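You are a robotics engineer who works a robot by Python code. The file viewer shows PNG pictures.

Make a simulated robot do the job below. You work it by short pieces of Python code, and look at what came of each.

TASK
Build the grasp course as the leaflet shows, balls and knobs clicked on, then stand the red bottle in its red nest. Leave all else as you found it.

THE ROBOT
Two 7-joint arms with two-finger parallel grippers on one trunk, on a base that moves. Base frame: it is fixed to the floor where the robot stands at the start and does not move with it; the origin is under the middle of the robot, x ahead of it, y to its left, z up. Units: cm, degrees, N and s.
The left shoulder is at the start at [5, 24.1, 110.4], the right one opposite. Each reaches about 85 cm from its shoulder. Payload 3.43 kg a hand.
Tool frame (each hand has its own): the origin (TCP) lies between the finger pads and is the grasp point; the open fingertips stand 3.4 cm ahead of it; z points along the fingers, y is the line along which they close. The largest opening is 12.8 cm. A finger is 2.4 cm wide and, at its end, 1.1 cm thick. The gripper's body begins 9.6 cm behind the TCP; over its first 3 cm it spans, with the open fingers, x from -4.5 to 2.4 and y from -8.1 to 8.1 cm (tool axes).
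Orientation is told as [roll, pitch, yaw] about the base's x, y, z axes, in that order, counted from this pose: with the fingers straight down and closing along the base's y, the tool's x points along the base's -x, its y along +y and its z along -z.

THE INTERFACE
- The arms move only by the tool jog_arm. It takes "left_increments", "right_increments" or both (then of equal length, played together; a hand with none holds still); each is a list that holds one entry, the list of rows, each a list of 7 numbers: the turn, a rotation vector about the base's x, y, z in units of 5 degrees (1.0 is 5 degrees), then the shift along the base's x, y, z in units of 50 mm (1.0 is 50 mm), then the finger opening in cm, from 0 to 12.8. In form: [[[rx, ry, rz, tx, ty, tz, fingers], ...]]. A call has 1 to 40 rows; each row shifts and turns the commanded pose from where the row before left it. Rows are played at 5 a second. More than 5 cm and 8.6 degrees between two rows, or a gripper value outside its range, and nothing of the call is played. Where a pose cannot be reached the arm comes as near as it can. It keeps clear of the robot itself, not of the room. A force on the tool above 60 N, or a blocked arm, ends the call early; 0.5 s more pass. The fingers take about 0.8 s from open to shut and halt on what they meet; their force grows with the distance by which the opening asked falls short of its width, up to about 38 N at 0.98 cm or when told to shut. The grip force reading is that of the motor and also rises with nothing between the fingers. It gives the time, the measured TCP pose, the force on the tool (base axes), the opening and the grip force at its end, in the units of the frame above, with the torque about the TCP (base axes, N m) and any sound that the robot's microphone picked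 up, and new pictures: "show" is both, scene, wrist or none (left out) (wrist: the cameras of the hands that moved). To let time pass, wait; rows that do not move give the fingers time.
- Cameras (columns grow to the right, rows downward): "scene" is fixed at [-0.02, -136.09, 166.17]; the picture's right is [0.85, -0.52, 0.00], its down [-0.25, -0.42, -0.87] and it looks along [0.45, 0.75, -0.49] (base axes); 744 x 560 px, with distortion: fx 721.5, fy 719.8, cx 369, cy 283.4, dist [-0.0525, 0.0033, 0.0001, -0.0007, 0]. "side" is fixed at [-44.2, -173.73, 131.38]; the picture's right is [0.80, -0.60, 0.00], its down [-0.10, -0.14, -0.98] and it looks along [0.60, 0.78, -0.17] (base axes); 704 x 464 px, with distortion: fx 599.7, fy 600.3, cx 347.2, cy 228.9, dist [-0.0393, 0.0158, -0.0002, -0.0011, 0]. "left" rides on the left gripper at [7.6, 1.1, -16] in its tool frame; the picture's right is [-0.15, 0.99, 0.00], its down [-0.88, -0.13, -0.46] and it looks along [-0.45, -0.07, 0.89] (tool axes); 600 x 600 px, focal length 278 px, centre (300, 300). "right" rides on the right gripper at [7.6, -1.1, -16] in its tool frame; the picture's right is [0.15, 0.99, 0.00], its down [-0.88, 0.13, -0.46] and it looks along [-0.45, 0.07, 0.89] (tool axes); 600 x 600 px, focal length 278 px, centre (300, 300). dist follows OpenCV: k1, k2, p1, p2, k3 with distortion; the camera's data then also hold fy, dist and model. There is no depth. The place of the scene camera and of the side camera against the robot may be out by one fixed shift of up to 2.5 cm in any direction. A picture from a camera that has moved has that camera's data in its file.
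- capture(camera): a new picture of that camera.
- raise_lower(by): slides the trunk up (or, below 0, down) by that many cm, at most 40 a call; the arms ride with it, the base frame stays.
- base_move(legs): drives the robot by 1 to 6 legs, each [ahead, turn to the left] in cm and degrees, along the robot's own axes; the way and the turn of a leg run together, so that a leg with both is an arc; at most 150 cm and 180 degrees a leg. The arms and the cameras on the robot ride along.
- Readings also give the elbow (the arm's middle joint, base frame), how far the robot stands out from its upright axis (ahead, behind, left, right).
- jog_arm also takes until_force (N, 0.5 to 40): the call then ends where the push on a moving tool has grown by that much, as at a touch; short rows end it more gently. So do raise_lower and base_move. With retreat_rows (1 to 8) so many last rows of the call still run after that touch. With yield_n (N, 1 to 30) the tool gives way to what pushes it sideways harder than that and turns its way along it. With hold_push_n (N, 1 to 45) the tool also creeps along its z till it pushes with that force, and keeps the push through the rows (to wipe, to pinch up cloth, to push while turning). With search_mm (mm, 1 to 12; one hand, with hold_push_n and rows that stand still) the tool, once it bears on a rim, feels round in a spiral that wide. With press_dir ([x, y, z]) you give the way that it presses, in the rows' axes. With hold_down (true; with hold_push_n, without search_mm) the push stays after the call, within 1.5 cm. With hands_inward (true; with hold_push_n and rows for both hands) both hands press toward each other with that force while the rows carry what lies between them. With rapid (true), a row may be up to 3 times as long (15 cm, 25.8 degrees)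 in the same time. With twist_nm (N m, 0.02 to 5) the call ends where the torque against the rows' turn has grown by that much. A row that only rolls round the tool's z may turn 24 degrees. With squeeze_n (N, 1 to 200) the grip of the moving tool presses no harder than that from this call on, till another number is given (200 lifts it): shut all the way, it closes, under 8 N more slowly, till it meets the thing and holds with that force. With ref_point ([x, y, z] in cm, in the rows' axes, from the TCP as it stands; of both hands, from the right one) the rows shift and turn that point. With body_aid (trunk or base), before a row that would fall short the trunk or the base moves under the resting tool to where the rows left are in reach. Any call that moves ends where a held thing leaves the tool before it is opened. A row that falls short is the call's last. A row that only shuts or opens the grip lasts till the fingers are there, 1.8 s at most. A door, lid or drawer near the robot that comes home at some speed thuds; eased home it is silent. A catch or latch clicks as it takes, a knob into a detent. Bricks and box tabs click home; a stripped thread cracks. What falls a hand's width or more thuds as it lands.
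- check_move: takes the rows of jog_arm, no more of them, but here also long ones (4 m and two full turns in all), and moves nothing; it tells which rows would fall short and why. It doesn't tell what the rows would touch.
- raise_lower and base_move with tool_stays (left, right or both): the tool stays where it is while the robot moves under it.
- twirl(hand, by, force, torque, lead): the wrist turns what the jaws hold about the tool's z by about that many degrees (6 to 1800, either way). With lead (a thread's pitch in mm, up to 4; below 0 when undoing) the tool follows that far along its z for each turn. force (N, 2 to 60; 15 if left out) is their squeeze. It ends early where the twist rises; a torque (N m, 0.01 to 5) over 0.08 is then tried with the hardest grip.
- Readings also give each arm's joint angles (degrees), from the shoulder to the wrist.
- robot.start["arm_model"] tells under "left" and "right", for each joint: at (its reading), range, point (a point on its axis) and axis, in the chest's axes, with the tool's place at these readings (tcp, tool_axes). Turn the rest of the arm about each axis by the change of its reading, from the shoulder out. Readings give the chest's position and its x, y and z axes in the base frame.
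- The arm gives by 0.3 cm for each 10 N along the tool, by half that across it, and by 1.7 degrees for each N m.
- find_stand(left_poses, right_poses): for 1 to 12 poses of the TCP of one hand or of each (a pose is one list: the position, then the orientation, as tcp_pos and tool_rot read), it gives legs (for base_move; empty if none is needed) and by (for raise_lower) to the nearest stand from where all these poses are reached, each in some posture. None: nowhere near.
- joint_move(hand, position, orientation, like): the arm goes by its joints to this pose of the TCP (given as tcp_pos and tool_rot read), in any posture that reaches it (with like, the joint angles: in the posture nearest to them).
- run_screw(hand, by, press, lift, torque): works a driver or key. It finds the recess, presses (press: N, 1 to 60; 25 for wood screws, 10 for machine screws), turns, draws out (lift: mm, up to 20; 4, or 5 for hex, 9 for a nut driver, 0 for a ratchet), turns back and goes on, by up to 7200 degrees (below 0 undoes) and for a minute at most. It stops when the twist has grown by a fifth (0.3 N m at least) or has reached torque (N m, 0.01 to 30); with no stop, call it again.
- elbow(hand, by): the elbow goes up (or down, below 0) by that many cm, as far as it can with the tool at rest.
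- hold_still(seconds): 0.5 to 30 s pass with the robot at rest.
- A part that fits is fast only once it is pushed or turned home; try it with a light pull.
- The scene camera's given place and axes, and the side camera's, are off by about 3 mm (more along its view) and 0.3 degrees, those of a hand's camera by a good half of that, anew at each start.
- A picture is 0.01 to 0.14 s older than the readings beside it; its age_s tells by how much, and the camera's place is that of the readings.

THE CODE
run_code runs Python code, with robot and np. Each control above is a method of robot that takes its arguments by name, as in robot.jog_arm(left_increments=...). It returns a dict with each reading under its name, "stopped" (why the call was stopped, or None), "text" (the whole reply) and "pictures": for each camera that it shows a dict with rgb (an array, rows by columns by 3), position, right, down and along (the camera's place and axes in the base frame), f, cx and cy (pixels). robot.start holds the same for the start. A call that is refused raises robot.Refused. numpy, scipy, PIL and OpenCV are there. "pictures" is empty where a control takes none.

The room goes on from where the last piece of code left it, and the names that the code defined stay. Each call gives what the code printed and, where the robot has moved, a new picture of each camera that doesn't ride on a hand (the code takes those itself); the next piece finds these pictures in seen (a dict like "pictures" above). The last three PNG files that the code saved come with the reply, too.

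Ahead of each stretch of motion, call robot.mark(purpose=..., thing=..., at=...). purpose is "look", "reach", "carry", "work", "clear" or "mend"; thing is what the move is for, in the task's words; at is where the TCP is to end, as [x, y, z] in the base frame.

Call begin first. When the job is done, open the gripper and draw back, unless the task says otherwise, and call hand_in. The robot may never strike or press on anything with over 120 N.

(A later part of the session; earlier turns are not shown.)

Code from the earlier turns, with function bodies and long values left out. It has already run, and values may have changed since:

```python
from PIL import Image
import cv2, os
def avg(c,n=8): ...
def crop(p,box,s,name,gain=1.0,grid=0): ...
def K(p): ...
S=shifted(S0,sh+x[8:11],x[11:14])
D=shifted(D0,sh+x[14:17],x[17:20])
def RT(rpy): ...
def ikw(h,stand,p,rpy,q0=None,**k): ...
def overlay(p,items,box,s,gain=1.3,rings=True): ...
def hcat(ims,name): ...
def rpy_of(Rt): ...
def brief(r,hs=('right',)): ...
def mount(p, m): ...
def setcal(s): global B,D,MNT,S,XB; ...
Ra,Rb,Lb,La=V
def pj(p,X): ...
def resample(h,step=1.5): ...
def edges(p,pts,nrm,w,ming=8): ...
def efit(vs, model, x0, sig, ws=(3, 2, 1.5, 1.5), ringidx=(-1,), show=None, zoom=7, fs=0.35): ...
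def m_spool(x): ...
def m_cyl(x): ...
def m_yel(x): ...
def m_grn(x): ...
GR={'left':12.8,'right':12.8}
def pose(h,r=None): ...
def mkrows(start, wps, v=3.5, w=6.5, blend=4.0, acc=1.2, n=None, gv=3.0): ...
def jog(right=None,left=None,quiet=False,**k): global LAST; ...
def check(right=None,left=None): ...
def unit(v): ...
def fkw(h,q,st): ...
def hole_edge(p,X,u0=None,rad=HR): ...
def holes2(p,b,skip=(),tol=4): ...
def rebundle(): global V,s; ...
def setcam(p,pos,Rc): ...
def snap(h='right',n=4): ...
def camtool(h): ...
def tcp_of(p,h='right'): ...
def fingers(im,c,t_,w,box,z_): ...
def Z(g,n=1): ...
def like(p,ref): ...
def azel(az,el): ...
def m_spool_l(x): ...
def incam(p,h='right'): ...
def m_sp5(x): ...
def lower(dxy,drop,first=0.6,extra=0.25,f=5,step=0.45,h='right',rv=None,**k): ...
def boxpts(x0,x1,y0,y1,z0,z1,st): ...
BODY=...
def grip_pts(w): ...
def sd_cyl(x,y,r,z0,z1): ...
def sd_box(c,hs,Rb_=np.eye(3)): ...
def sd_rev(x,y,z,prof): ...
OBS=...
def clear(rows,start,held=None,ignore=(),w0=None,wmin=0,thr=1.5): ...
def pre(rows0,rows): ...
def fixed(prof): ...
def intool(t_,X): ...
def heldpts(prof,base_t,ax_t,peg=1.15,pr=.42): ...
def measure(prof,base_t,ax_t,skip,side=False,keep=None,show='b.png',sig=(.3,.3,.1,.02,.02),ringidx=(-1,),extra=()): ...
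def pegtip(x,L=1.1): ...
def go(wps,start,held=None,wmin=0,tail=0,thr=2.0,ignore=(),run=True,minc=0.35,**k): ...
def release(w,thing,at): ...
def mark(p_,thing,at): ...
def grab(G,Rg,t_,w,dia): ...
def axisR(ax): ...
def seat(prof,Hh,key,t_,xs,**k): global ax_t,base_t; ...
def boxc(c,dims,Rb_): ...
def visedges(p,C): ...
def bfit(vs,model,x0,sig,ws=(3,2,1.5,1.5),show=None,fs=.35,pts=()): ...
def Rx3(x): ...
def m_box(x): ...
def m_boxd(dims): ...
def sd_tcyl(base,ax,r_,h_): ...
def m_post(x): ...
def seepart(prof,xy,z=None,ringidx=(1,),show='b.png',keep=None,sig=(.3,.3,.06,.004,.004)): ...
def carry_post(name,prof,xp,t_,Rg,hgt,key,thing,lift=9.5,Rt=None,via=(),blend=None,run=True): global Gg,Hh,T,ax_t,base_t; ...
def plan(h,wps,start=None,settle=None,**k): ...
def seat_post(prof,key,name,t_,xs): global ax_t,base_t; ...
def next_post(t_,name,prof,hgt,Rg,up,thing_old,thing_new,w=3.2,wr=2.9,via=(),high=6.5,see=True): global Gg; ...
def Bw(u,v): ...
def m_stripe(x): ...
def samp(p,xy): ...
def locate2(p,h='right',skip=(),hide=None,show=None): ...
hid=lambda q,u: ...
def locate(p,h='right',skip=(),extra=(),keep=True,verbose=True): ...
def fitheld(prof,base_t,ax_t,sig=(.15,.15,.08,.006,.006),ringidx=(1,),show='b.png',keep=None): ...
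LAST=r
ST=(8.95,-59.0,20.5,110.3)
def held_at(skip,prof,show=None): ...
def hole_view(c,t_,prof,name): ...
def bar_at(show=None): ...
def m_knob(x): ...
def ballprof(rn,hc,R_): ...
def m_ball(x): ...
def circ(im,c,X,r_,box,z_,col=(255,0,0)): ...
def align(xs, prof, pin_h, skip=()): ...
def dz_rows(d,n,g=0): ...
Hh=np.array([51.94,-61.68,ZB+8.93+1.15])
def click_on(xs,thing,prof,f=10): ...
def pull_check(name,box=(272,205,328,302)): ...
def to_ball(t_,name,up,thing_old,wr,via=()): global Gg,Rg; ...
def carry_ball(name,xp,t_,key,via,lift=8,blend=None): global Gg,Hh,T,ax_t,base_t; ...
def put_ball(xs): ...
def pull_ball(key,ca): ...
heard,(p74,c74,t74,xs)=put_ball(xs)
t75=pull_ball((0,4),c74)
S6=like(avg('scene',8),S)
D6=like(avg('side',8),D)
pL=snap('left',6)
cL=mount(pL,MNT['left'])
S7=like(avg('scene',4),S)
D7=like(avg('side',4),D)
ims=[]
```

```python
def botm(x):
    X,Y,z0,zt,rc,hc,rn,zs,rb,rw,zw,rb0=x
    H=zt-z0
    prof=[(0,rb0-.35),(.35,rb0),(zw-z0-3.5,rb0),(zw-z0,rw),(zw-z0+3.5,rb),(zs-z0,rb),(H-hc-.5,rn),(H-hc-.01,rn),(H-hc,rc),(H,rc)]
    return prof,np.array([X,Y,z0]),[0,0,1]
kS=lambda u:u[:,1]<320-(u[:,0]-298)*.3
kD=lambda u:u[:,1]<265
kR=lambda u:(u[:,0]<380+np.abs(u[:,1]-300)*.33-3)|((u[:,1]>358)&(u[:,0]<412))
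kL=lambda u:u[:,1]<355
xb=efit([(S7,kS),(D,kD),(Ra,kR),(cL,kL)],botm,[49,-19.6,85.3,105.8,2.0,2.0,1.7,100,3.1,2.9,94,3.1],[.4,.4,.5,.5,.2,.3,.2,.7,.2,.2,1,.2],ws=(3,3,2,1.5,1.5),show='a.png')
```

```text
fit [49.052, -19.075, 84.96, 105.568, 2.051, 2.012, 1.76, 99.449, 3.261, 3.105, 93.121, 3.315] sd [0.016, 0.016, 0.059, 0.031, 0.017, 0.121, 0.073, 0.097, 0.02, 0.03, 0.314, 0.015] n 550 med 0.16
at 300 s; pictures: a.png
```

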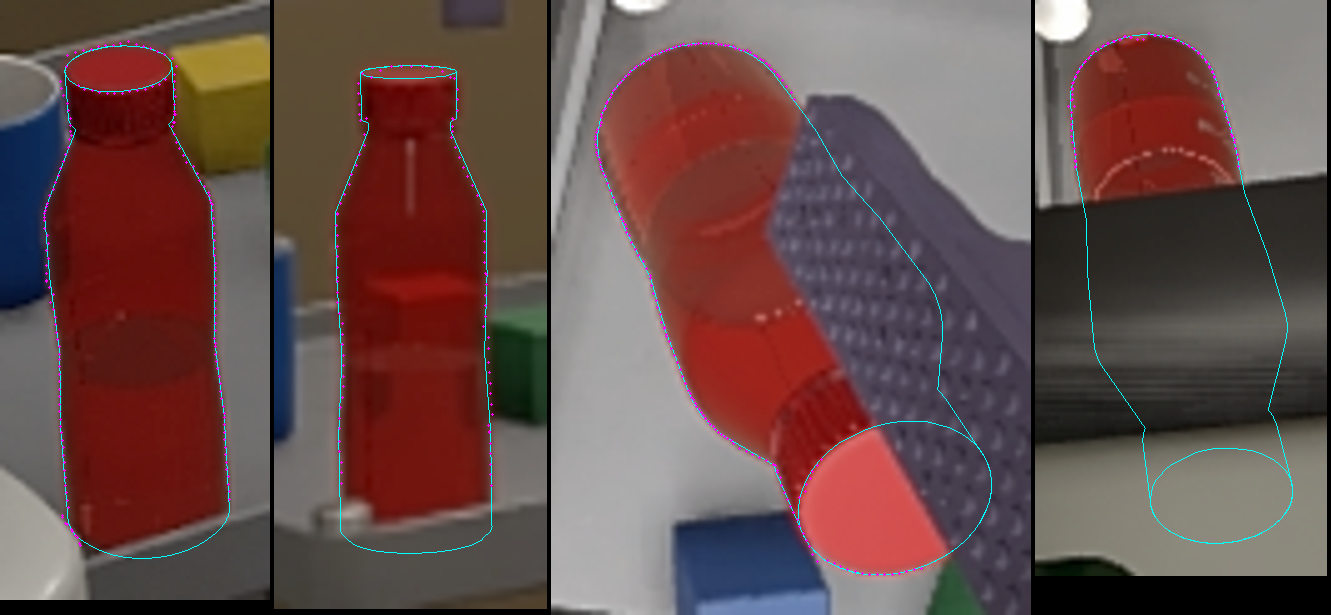

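```python
NC=np.array([62.70,-56.18])
ims=[]
names=[n for n in globals() if n[0]=='c' and n[1:].isdigit() and isinstance(globals()[n],dict) and 'rgb' in globals()[n]]
good=[]
for n in names:
    p=globals()[n]
    X=np.array([[62.7,-56.18,82.95]]); 
    if (X[0]-p['position'])@p['along']<5: continue
    u=pj(p,X)[0]
    if 30<u[0]<570 and 30<u[1]<330: good.append((n,np.round(u),np.round(p['position'],1)))
for g_ in good: print(g_)
```

```text
('c3', array([ 79., 117.]), array([ 69.5, -48.2,  89.9]))
('c6', array([351., 153.]), array([ 59.2, -53.4, 103.8]))
('c7', array([439., 307.]), array([ 40.5, -53.1,  90.1]))
('c10', array([386., 313.]), array([ 62.3, -67.5, 104.7]))
('c11', array([396., 309.]), array([ 62.2, -67.2, 102.4]))
('c17', array([389., 121.]), array([ 59.1, -60.2, 101.4]))
('c18', array([405., 114.]), array([ 59. , -60.2,  99.1]))
('c26', array([302., 270.]), array([ 51.3, -59.9,  99.5]))
('c27', array([299., 290.]), array([ 51.2, -59.8,  97.3]))
('c32', array([408., 308.]), array([ 45.8, -56.9, 106.7]))
('c33', array([419., 320.]), array([ 45.7, -57.1, 104.6]))
('c35', array([156., 293.]), array([ 61.7, -40.8, 103.6]))
('c36', array([141., 306.]), array([ 61.7, -40.8, 101.3]))
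('c38', array([385.,  97.]), array([ 62.2, -62.4, 103.6]))
('c39', array([399.,  90.]), array([ 62.1, -62.4, 101.3]))
('c49', array([400., 256.]), array([ 50.8, -48.6, 111.1]))
('c50', array([412., 266.]), array([ 50.6, -48.7, 108. ]))
('c52', array([383., 299.]), array([ 50.9, -43.2, 111.8]))
('c53', array([386., 303.]), array([ 50.9, -43.2, 110.9]))
('c54', array([390., 308.]), array([ 50.8, -43.2, 109.8]))
('c55', array([390., 307.]), array([ 50.8, -43.2, 109.8]))
('c57', array([416., 200.]), array([ 51. , -54.1, 111.8]))
('c58', array([424., 203.]), array([ 51.1, -54.3, 109.8]))
('c59', array([423., 203.]), array([ 50.9, -54.2, 109.8]))
('c65', array([244.,  98.]), array([ 67. , -59.4, 107. ]))
('c66', array([238.,  92.]), array([ 67. , -59.4, 105.1]))
('c73', array([531., 145.]), array([ 45.6, -59.6, 106.9]))
('c74', array([554., 144.]), array([ 45.5, -59.6, 104.9]))
at 300 s; pictures: none, as the robot has not moved
```

```python
def ringov(p,rings,box,s,gain=1.3):
    x0,y0,x1,y1=box
    im=np.array(Image.fromarray(p['rgb']).crop(box).resize(((x1-x0)*s,(y1-y0)*s),Image.BICUBIC)); im=(255*(im/255.)**(1/gain)).astype(np.uint8).copy()
    t=np.linspace(0,2*np.pi,48,endpoint=False)
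    for c,r_ in rings:
        u=(pj(p,np.array(c)+np.c_[r_*np.cos(t),r_*np.sin(t),0*t])-[x0,y0]+.5)*s-.5
        for q in u: cv2.circle(im,tuple(np.round(q).astype(int)),1,(0,255,255),-1)
    return im
ims=[]
for n in ('c26','c49','c57','c65'):
    p=globals()[n]; u=pj(p,np.array([[62.7,-56.18,81.8]]))[0]; d=np.linalg.norm(p['position']-[62.7,-56.18,81.8]); hh=int(278*5.3/d)
    box=(int(u[0]-hh),int(u[1]-hh),int(u[0]+hh),int(u[1]+hh))
    ims.append(ringov(p,[([62.7,-56.18,82.95],3.93),([62.7,-56.18,82.95],3.5)],box,int(700/2/hh)))
hcat(ims[:2],'a.png'); hcat(ims[2:],'b.png')
```

```text
at 300 s; pictures: a.png, b.png
```

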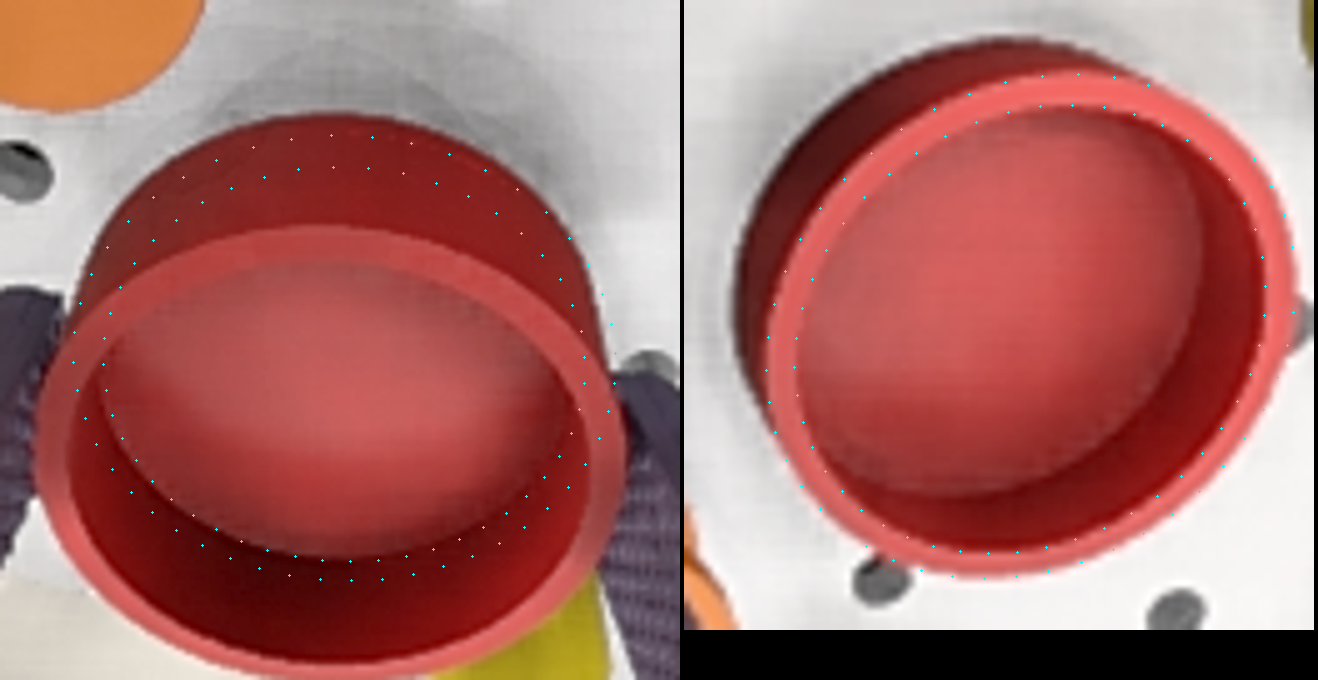

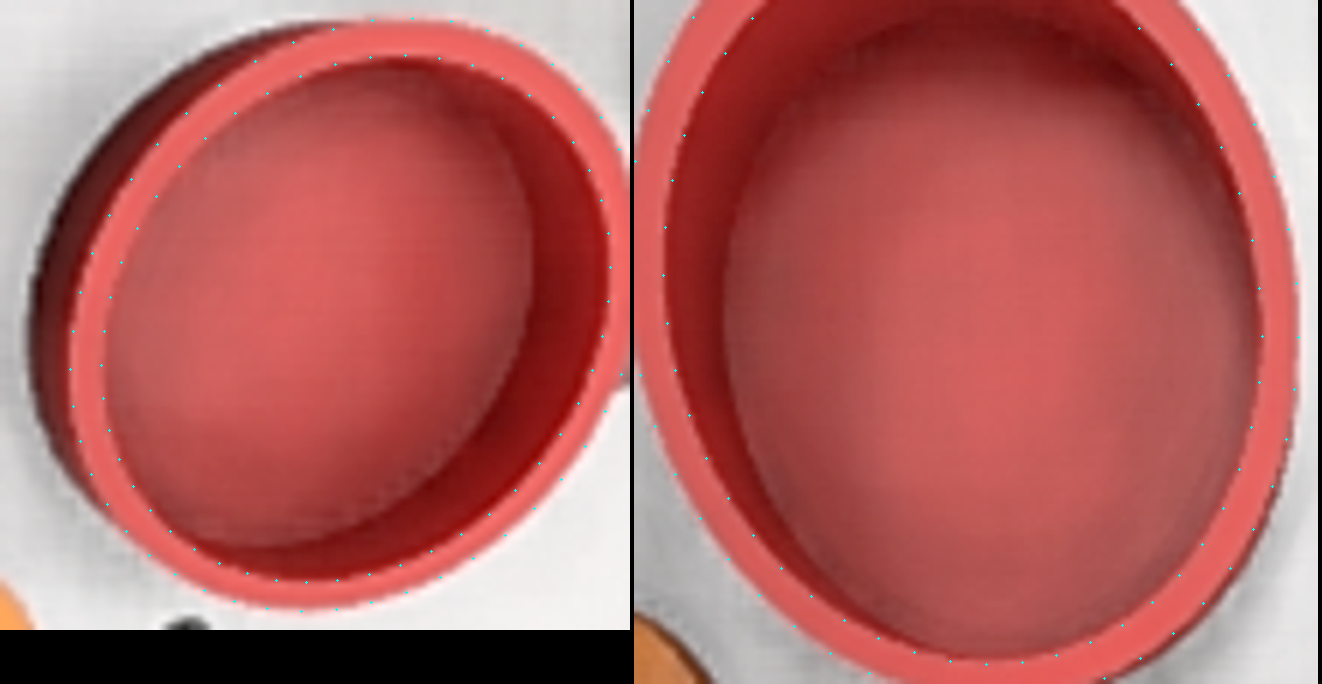

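```python
print(pose('right')[0],rpy_of(pose('right')[1]),pose('left')[0],rpy_of(pose('left')[1]),GR,MNT)
print(t75[0],rpy_of(t75[1]))
pr,Rr=pose('right')
rowsR=plan('right',[(pr+[0,0,7.5],Rr,3.8),([55,-90,101],Rr,8.0)],start=(pr,Rr),blend=3)
rowsR=[q[:6]+[max(q[6],3.8)] for q in rowsR]
clear(rowsR,(t75[0],t75[1]),w0=3.8,thr=3); check(right=rowsR)
PB,_,_=botm(xb); BOT=np.array([xb[0],xb[1],xb[2]])
pl,Rl=pose('left'); LEAN=40; HG=12.7
Rg=RT([0,-LEAN,12]); pg=BOT+[0,0,HG]; print(Rg.round(2))
for yaw in (-30,-45,-60):
    Rn=RT([0,-LEAN,yaw]); pn=np.array([62.7,-56.18,80.5+HG])
    q0=LAST['left_joint angles']
    for nm,p_,rp in (('pre',pg-9*Rg[:,2],[0,-LEAN,12]),('g',pg,[0,-LEAN,12]),('up',pg+[0,0,8],[0,-LEAN,12]),('over',pn+[0,0,10],[0,-LEAN,yaw]),('in',pn,[0,-LEAN,yaw])):
        q0,e,mg,pts=ikw('left',ST,p_,rp,q0); print(yaw,nm,np.round(q0),np.round(e,2),np.round(mg,1))
    rows=plan('left',[(pg-9*Rg[:,2],Rg,10),(pg,Rg,10),(pg+[0,0,8],Rg,10),(pn+[0,0,11],Rn,10),(pn,Rn,10)],start=(pl,Rl),v=4.5,w=8,settle=0)
    print(len(rows)); 
    try: check(left=rows)
    except Exception as e: print(e)
```

```text
[ 46.6  -67.04  89.05] [ -0.1  -0.3 -90. ] [ 27.75 -24.19 111.  ] [-0.2  0.1  5.3] {'left': 12.8, 'right': 0} {'right': array([ 0.03, -0.06,  0.17, -0.02,  0.11,  0.1 ]), 'left': array([-0.1 ,  0.01, -0.17,  0.13,  0.01,  0.05])}
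[ 46.6  -67.1   89.05] [ -0.2   -0.31 -90.  ]
 clearances [((0.67, 0), ('B04', 'fing')), ((1.41, 0), ('K04', 'fing')), ((2.49, 0), ('bar', 'fing'))]
15 rows: every row is in reach
[[-0.75 -0.21  0.63]
 [-0.16  0.98  0.13]
 [-0.64  0.   -0.77]]
-30 pre [ 110.   69.  -84.  132. -101.   81. -124.] 0.0 12.5
-30 g [  99.   63.  -89.  124. -114.   71. -123.] 0.0 19.7
-30 up [ 111.   61.  -87.  119. -102.   78. -128.] 0.0 24.8
-30 over [ 108.    5.  -91.   85.  -95.   58. -144.] 0.0 27.6
-30 in [ 101.    5. -101.   88. -105.   48. -136.] 0.0 27.5
24
24 rows: every row is in reach
-45 pre [ 110.   69.  -84.  132. -101.   81. -124.] 0.0 12.5
-45 g [  99.   63.  -89.  124. -114.   71. -123.] 0.0 19.7
-45 up [ 111.   61.  -87.  119. -102.   78. -128.] 0.0 24.8
-45 over [ 100.    6.  -83.   80.  -89.   60. -169.] 0.0 2.8
-45 in [  95.    8.  -95.   84.  -94.   48. -166.] 0.0 6.3
24
24 rows: every row is in reach
-60 pre [ 110.   69.  -84.  132. -101.   81. -124.] 0.0 12.5
-60 g [  99.   63.  -89.  124. -114.   71. -123.] 0.0 19.7
-60 up [ 111.   61.  -87.  119. -102.   78. -128.] 0.0 24.8
-60 over [  90.    3.  -68.   72.  -88.   71. -172.] 11.06 0.0
-60 in [  84.    6.  -79.   76.  -89.   59. -172.] 11.67 0.0
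25
25 rows: left hand would fall short: row 19, 20, 21 (row 19: joint 7 at its end (1 is at the shoulder); short by 2.0 cm and 4.0 degrees; another posture of the arm reaches the last pose; with body_aid the robot looks for a place from which the rows are in reach)
at 300 s; pictures: scene, side
```

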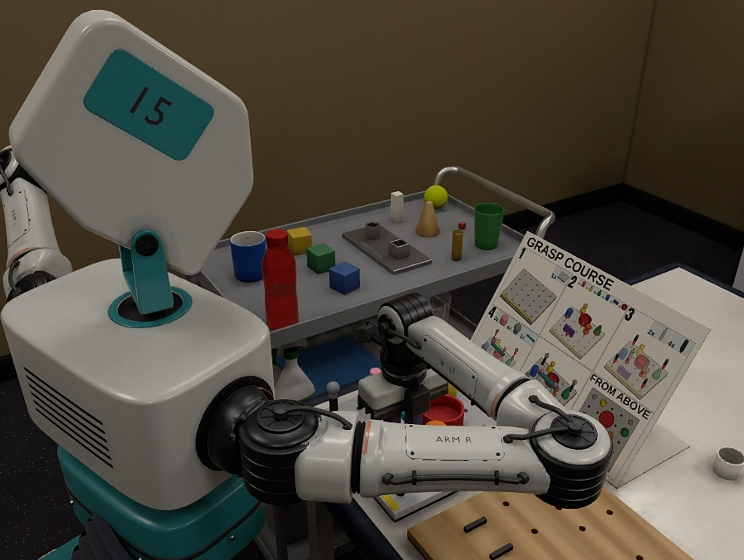

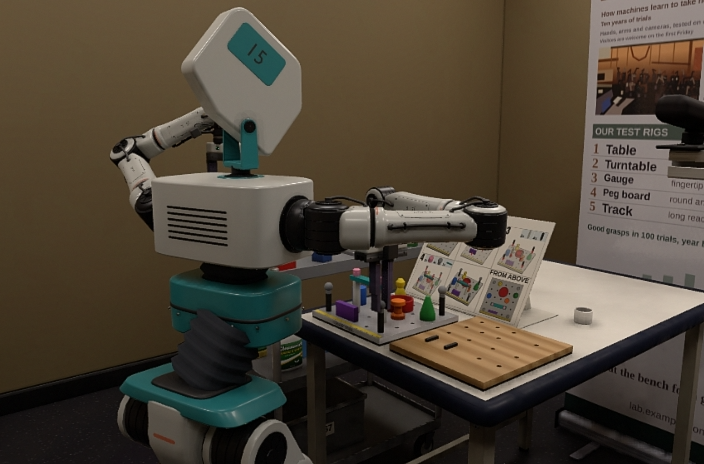

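```python
r=release(3.8,'ball',[55,-90,101]); brief(r)
assert not r['stopped'] and r['right_gripper_width']>3.3
pr,Rr=pose('right')
rowsR=plan('right',[(pr+[0,0,7.5],Rr,3.8),([55,-90,101],Rr,8.0)],start=(pr,Rr),blend=3)
clear(rowsR,(t75[0],t75[1]),thr=3)
r=jog(rowsR)
```

```text
t=300.7 stopped=None
 right: p=[46.63, -67.0, 89.06] rot=[0.0, 0.1, -90.0] F=[-0.7, 0.1, -0.2] T=[0.0, 0.01, 0.0] w=3.81 g=0.0 q=[89.2, 58.0, -83.9, 133.5, -86.7, 94.1, 6.2]
  right joints allow a turn about the tool's z of: [160.0, -170.0]
 clearances [((0.67, 0), ('B04', 'fing')), ((1.41, 0), ('K04', 'fing')), ((2.49, 0), ('bar', 'fing'))]
t=303.7 stopped=None
 right: p=[55.01, -90.15, 100.94] rot=[-0.2, 0.5, -89.8] F=[-1.0, -0.7, 0.4] T=[0.0, 0.04, -0.04] w=7.92 g=0.0 q=[95.5, 89.9, -68.0, 112.2, -78.4, 115.1, -44.6]
  right joints allow a turn about the tool's z of: [210.0, -120.0]
at 304 s; pictures: scene, side
```

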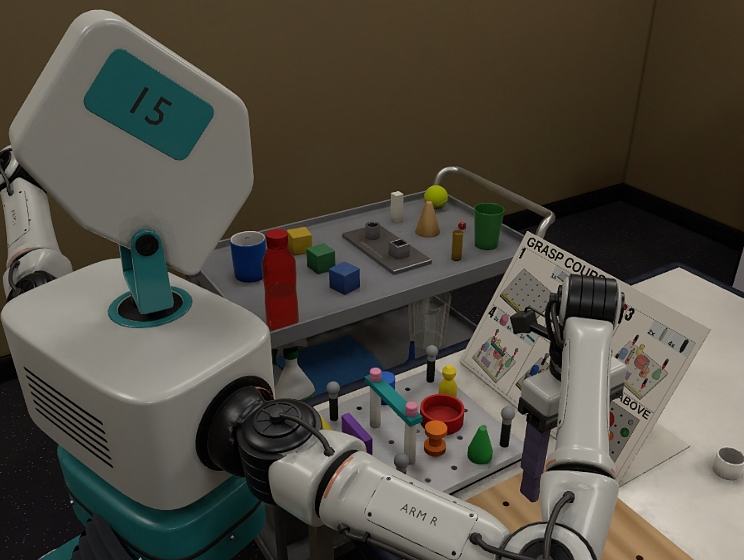

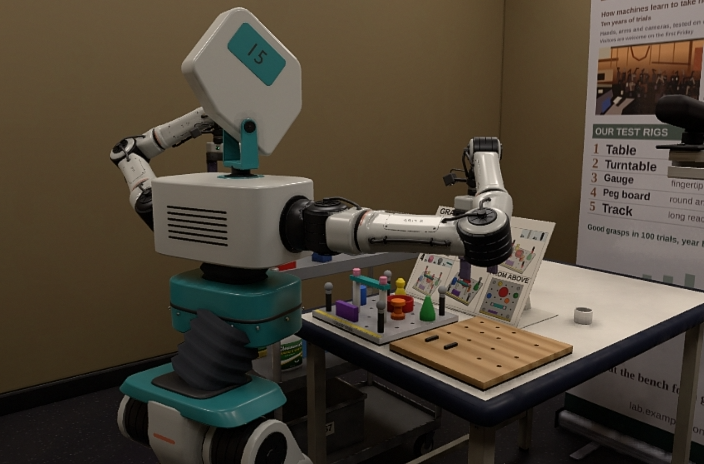

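```python
S8=like(avg('scene',6),S); D8=like(avg('side',6),D)
crop(S8,(310,330,540,510),5.5,'a.png',1.2)
crop(D8,(300,250,470,350),7,'b.png',1.2)
lf=[(n,p) for n,p in globals().items() if isinstance(p,dict) and 'rgb' in p and 'position' in p and p['rgb'].shape[0]==560]
print([n for n,_ in lf])
crop(S,(455,225,720,495),4.5,'c.png',1.3)
```

```text
['S0', 'S', 'S1', 'S2', 'S3', 'S4', 'S5', 'S6', 'S7', 'S8']
at 304 s; pictures: a.png, b.png, c.png
```

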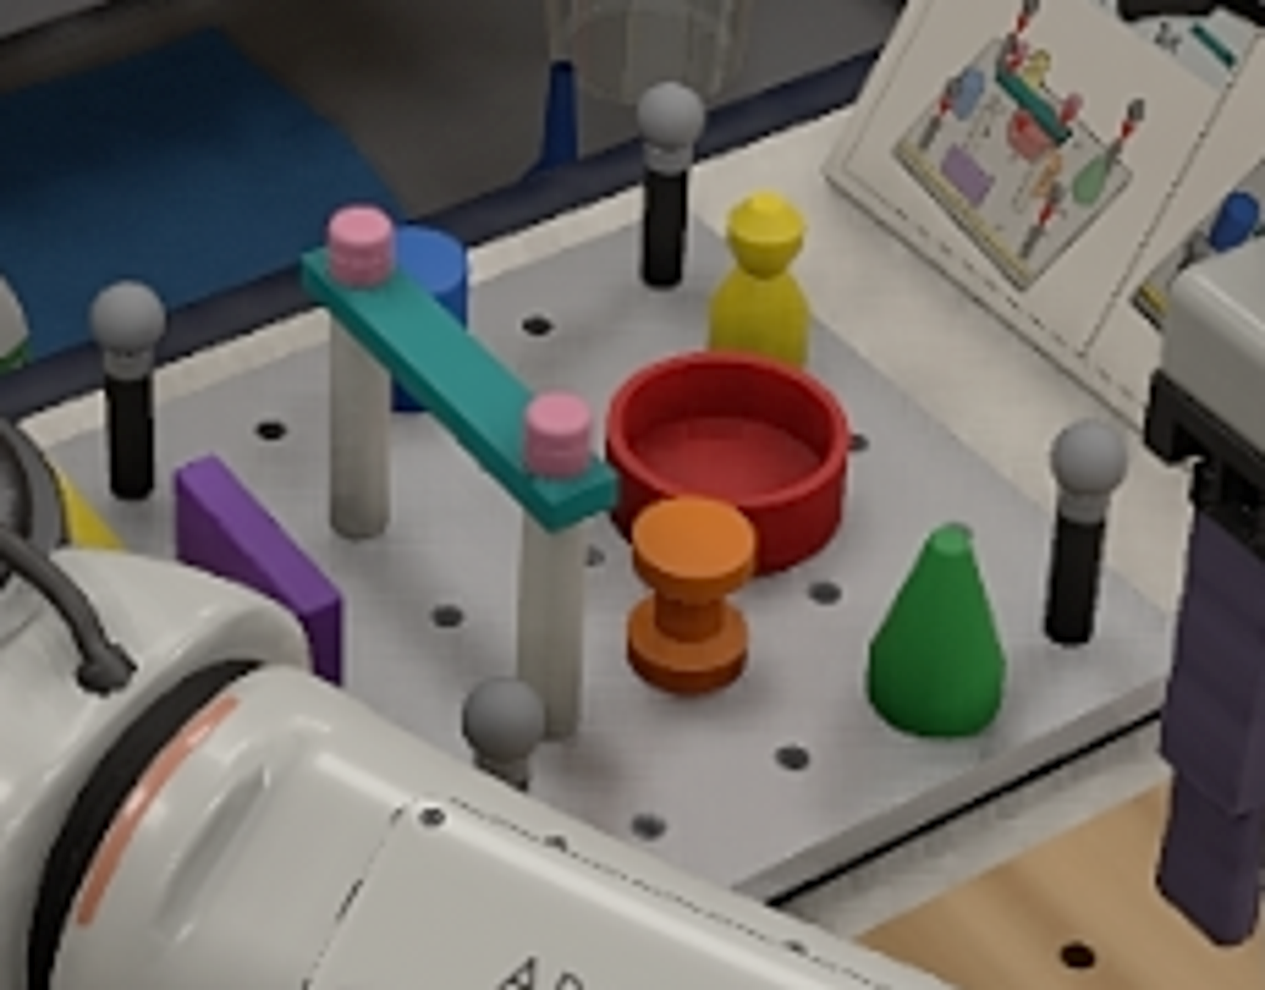

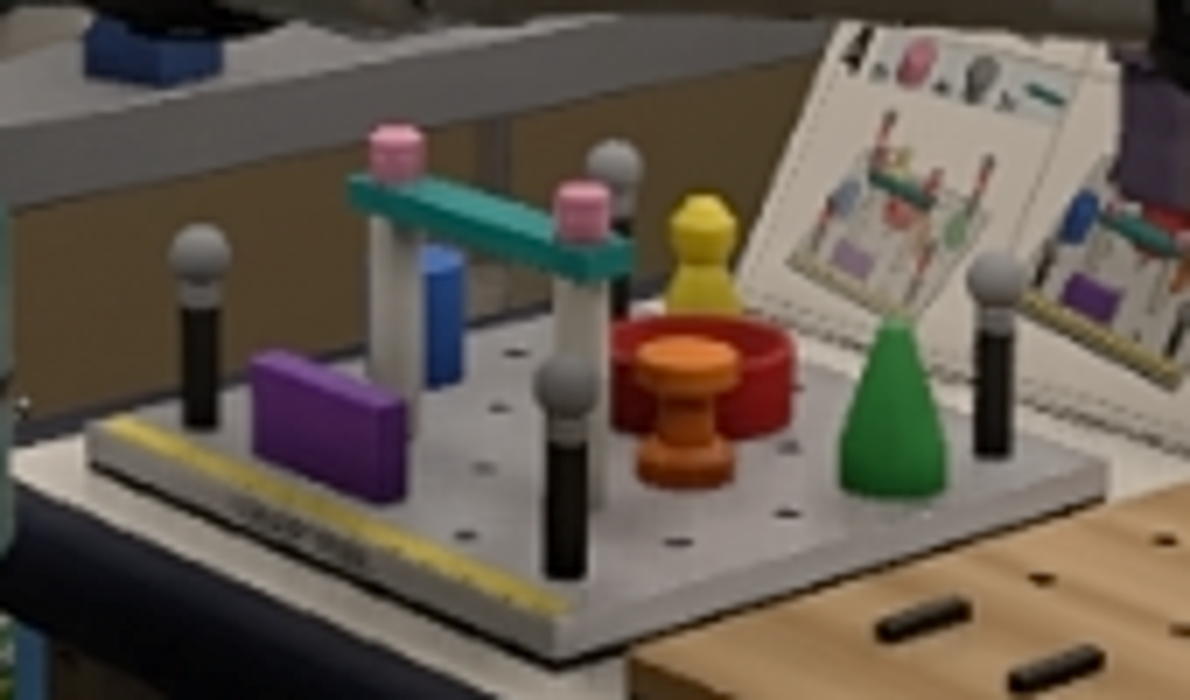

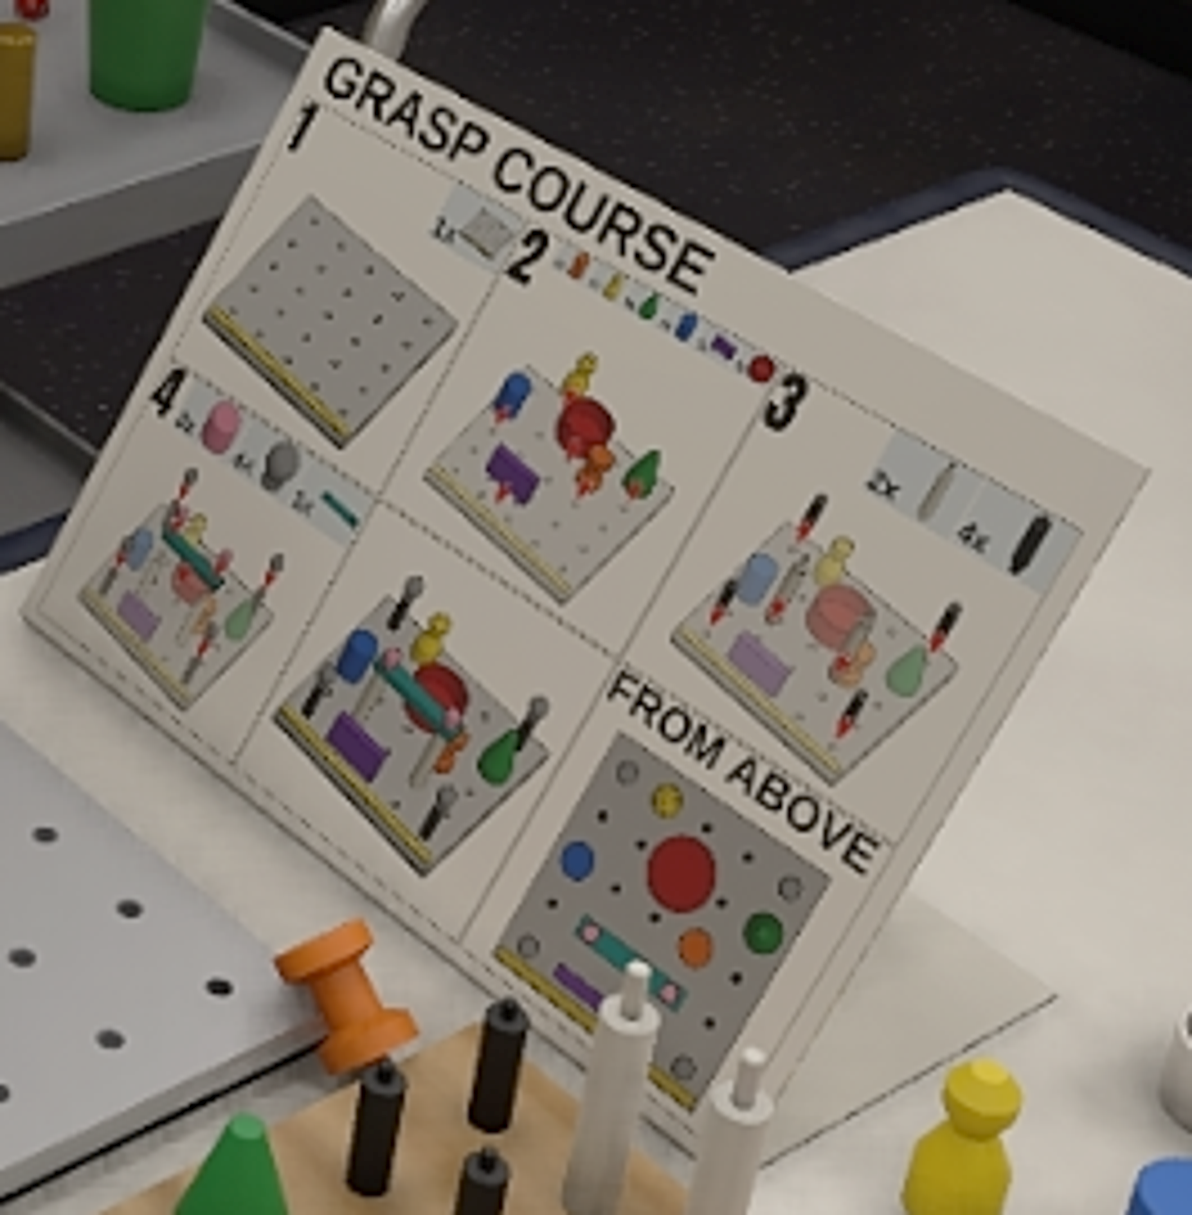

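```python
print(BODY.min(0),BODY.max(0))
def sd_prof(prof,base):
    zz=np.array([q[0] for q in prof])+np.arange(len(prof))*1e-4; rr=np.array([q[1] for q in prof])
    def f(W):
        d=W-base; r_=np.hypot(d[:,0],d[:,1]); zc=np.clip(d[:,2],zz[0],zz[-1]); a_=r_-np.interp(zc,zz,rr); b_=np.abs(d[:,2]-zc)
        return np.where(b_>0,np.hypot(np.maximum(a_,0),b_),a_)
    return f
OBS['bottle']=sd_prof(PB,BOT)
BODY_R=BODY.copy(); BODY=BODY*[1,-1,1]
pl,Rl=pose('left')
pre=pg-11*Rg[:,2]
rows=plan('left',[(pre,Rg,10)],start=(pl,Rl))
rows2=plan('left',[(pg,Rg,10)],start=(pre,Rg))
rows2=[q[:6]+[10] for q in rows2]
clear(rows+rows2,(pl,Rl),w0=12.8,thr=5); check(left=rows+rows2); print(len(rows),pre)
```

```text
[ -4.5  -8.1 -27. ] [10.3  8.1 -9.6]
 clearances [((1.74, 18), ('bottle', 'fing')), ((2.23, 18), ('bottle', 'body'))]
19 rows: every row is in reach
12 [ 42.14 -20.55 106.09]
at 304 s; pictures: scene, side
```

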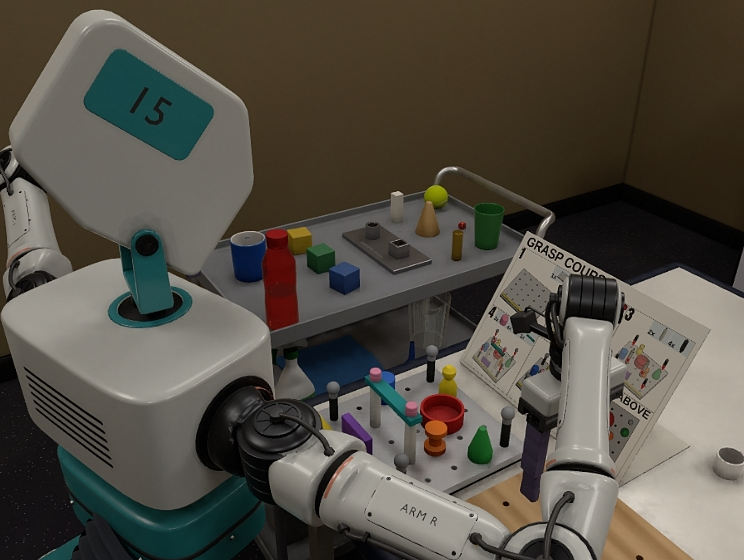

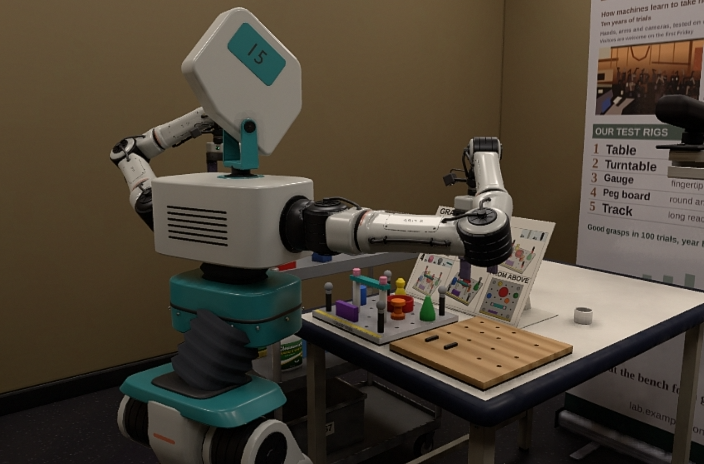

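```python
mark('reach','red bottle',pg)
r=jog(left=rows)
p80=snap('left'); c80=mount(p80,MNT['left'])
im=overlay(c80,[(PB,BOT,[0,0,1])],(0,0,600,450),2,1.2); Image.fromarray(im).save('a.png')
```

```text
t=306.2 stopped=None
 left: p=[42.18, -20.33, 106.3] rot=[0.0, -39.9, 11.8] F=[0.6, 0.4, 0.2] T=[0.0, 0.01, 0.01] w=9.96 g=0.0 q=[116.8, 69.3, -87.6, 132.1, -97.2, 80.9, -124.0]
  left joints allow a turn about the tool's z of: [40.0, -290.0]
at 306 s; pictures: scene, side, a.png
```

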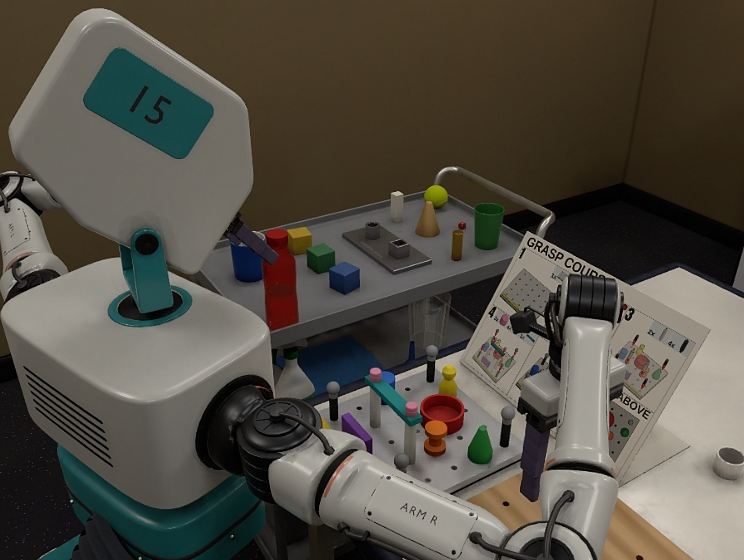

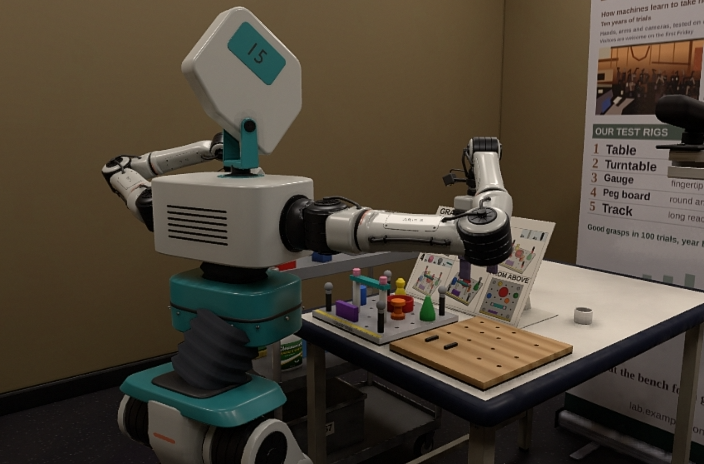

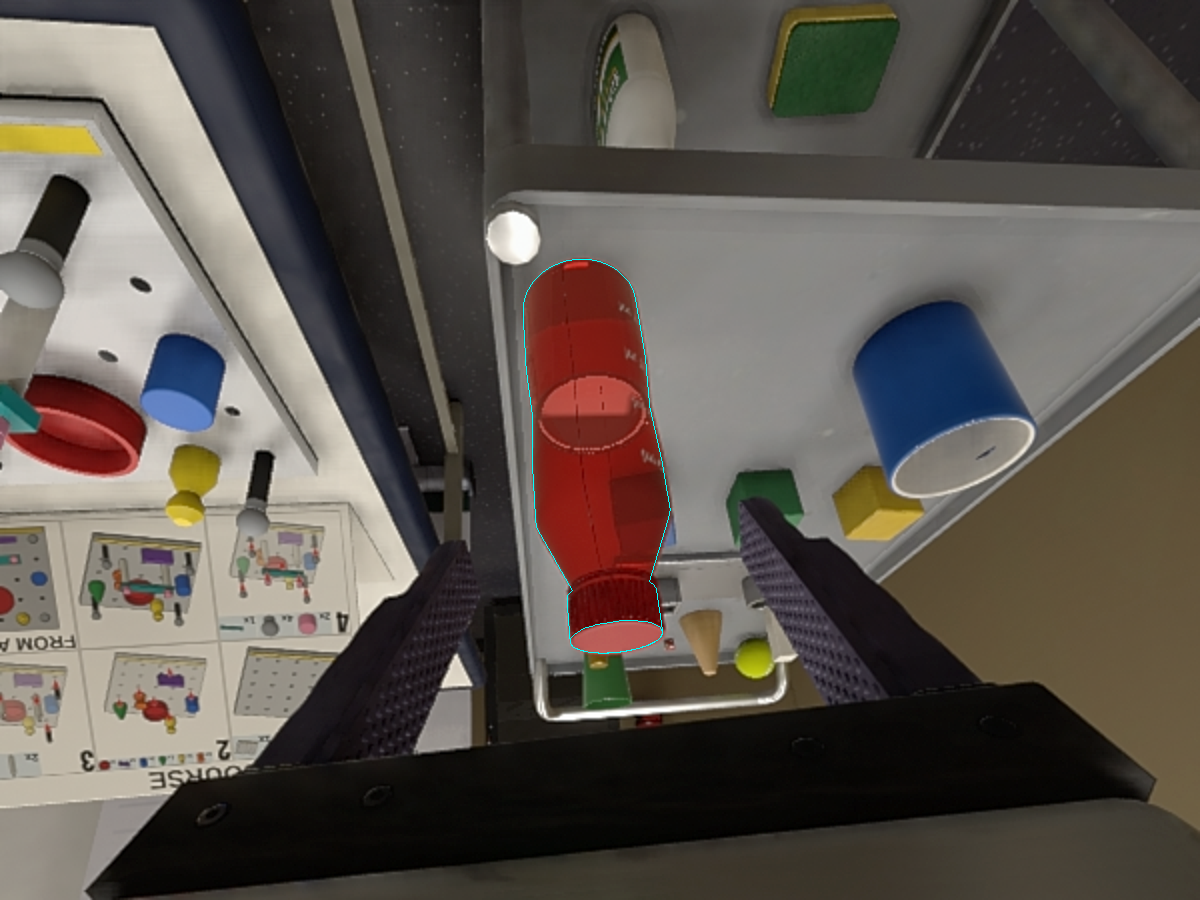

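```python
xb2=efit([(S8,kS),(D,kD),(Ra,kR),(cL,kL),(c80,None)],botm,xb,[.4,.4,.5,.5,.2,.3,.2,.7,.2,.2,1,.2],ws=(2,1.5,1.5),show='a.png')
PB,_,_=botm(xb2)
x_=efit([(c80,None)],fixed(PB),[*xb2[:3],0,0],[.3,.3,.05,.001,.001],show='b.png')
```

```text
fit [49.049, -19.03, 85.029, 105.616, 2.087, 2.308, 1.912, 99.447, 3.319, 3.152, 93.028, 3.341] sd [0.013, 0.006, 0.029, 0.01, 0.01, 0.065, 0.034, 0.058, 0.01, 0.016, 0.188, 0.009] n 981 med 0.19
 fit [49.044, -19.031, 85.04, -0.0, 0.001] sd [0.015, 0.008, 0.014, 0.001, 0.001] n 428 med 0.15
at 306 s; pictures: a.png, b.png
```

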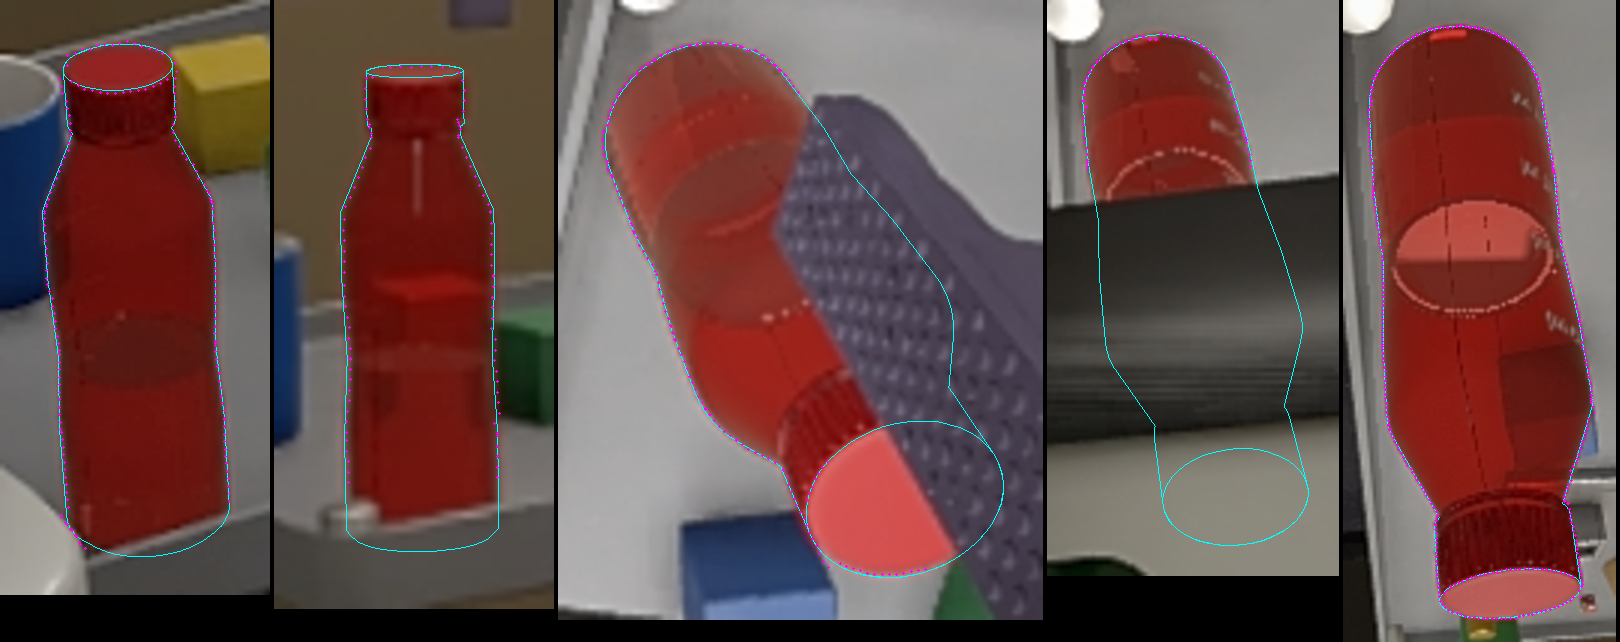

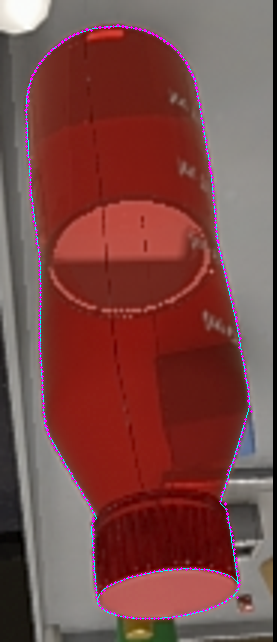

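```python
BOT=xb2[:3].copy(); OBS['bottle']=sd_prof(PB,BOT); pg=BOT+[0,0,HG]
t80=tcp_of(c80,'left'); pl,Rl=pose('left'); print(t80[0],pl)
rows=plan('left',[(pg,Rg,8.4)],start=(pl,Rl),v=3.0,settle=1)
clear(rows,(pl,Rl),w0=10,thr=3); check(left=rows)
r=jog(left=rows)
assert not r['stopped']
p81=snap('left'); c81=mount(p81,MNT['left']); t81=tcp_of(c81,'left')
x_=efit([(c81,lambda u:u[:,1]<275)],fixed(PB),[*BOT,0,0],[.3,.3,.1,.003,.003],ringidx=())
bt=intool(t81,x_[:3]+[0,0,HG]); print('bottle axis in tool',bt)
Image.fromarray(overlay(c81,[(PB,x_[:3],[0,0,1])],(0,0,600,450),2,1.2)).save('a.png')
if abs(bt[1])<.25 and np.linalg.norm(bt)<.7:
    r=jog(left=Z(0,1),squeeze_n=30)
    p82=snap('left'); c82=mount(p82,MNT['left']); t82=tcp_of(c82,'left')
    x82=efit([(c82,lambda u:u[:,1]<265)],fixed(PB),[*BOT,0,0],[.3,.3,.1,.02,.02],ringidx=())
    Image.fromarray(overlay(c82,[fixed(PB)(x82)],(0,0,600,450),2,1.2)).save('b.png')
```

```text
[ 42.19 -20.39 106.31] [ 42.18 -20.33 106.3 ]
 clearances [((0.88, 6), ('bottle', 'fing')), ((2.22, 6), ('bottle', 'body'))]
8 rows: every row is in reach
t=308.1 stopped=None
 left: p=[48.97, -19.22, 97.63] rot=[0.1, -39.8, 12.1] F=[0.7, 0.1, 0.3] T=[-0.03, 0.0, 0.02] w=8.4 g=0.0 q=[106.1, 62.5, -97.4, 124.4, -113.5, 68.7, -120.9]
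  left joints allow a turn about the tool's z of: [50.0, -300.0]
 fit [49.005, -19.052, 85.069, -0.002, 0.001] sd [0.025, 0.009, 0.036, 0.002, 0.001] n 330 med 0.18
bottle axis in tool [-0.14  0.15 -0.06]
t=309.4 stopped=None
 left: p=[48.97, -19.18, 97.64] rot=[0.0, -39.9, 12.2] F=[-0.6, 0.8, 0.5] T=[-0.03, 0.03, -0.02] w=6.57 g=30.8 q=[106.1, 62.6, -97.4, 124.4, -113.5, 68.6, -120.9]
  left joints allow a turn about the tool's z of: [50.0, -300.0]
 fit [49.029, -19.052, 85.056, -0.007, -0.005] sd [0.032, 0.011, 0.04, 0.005, 0.002] n 315 med 0.18
at 309 s; pictures: scene, side, a.png, b.png
```

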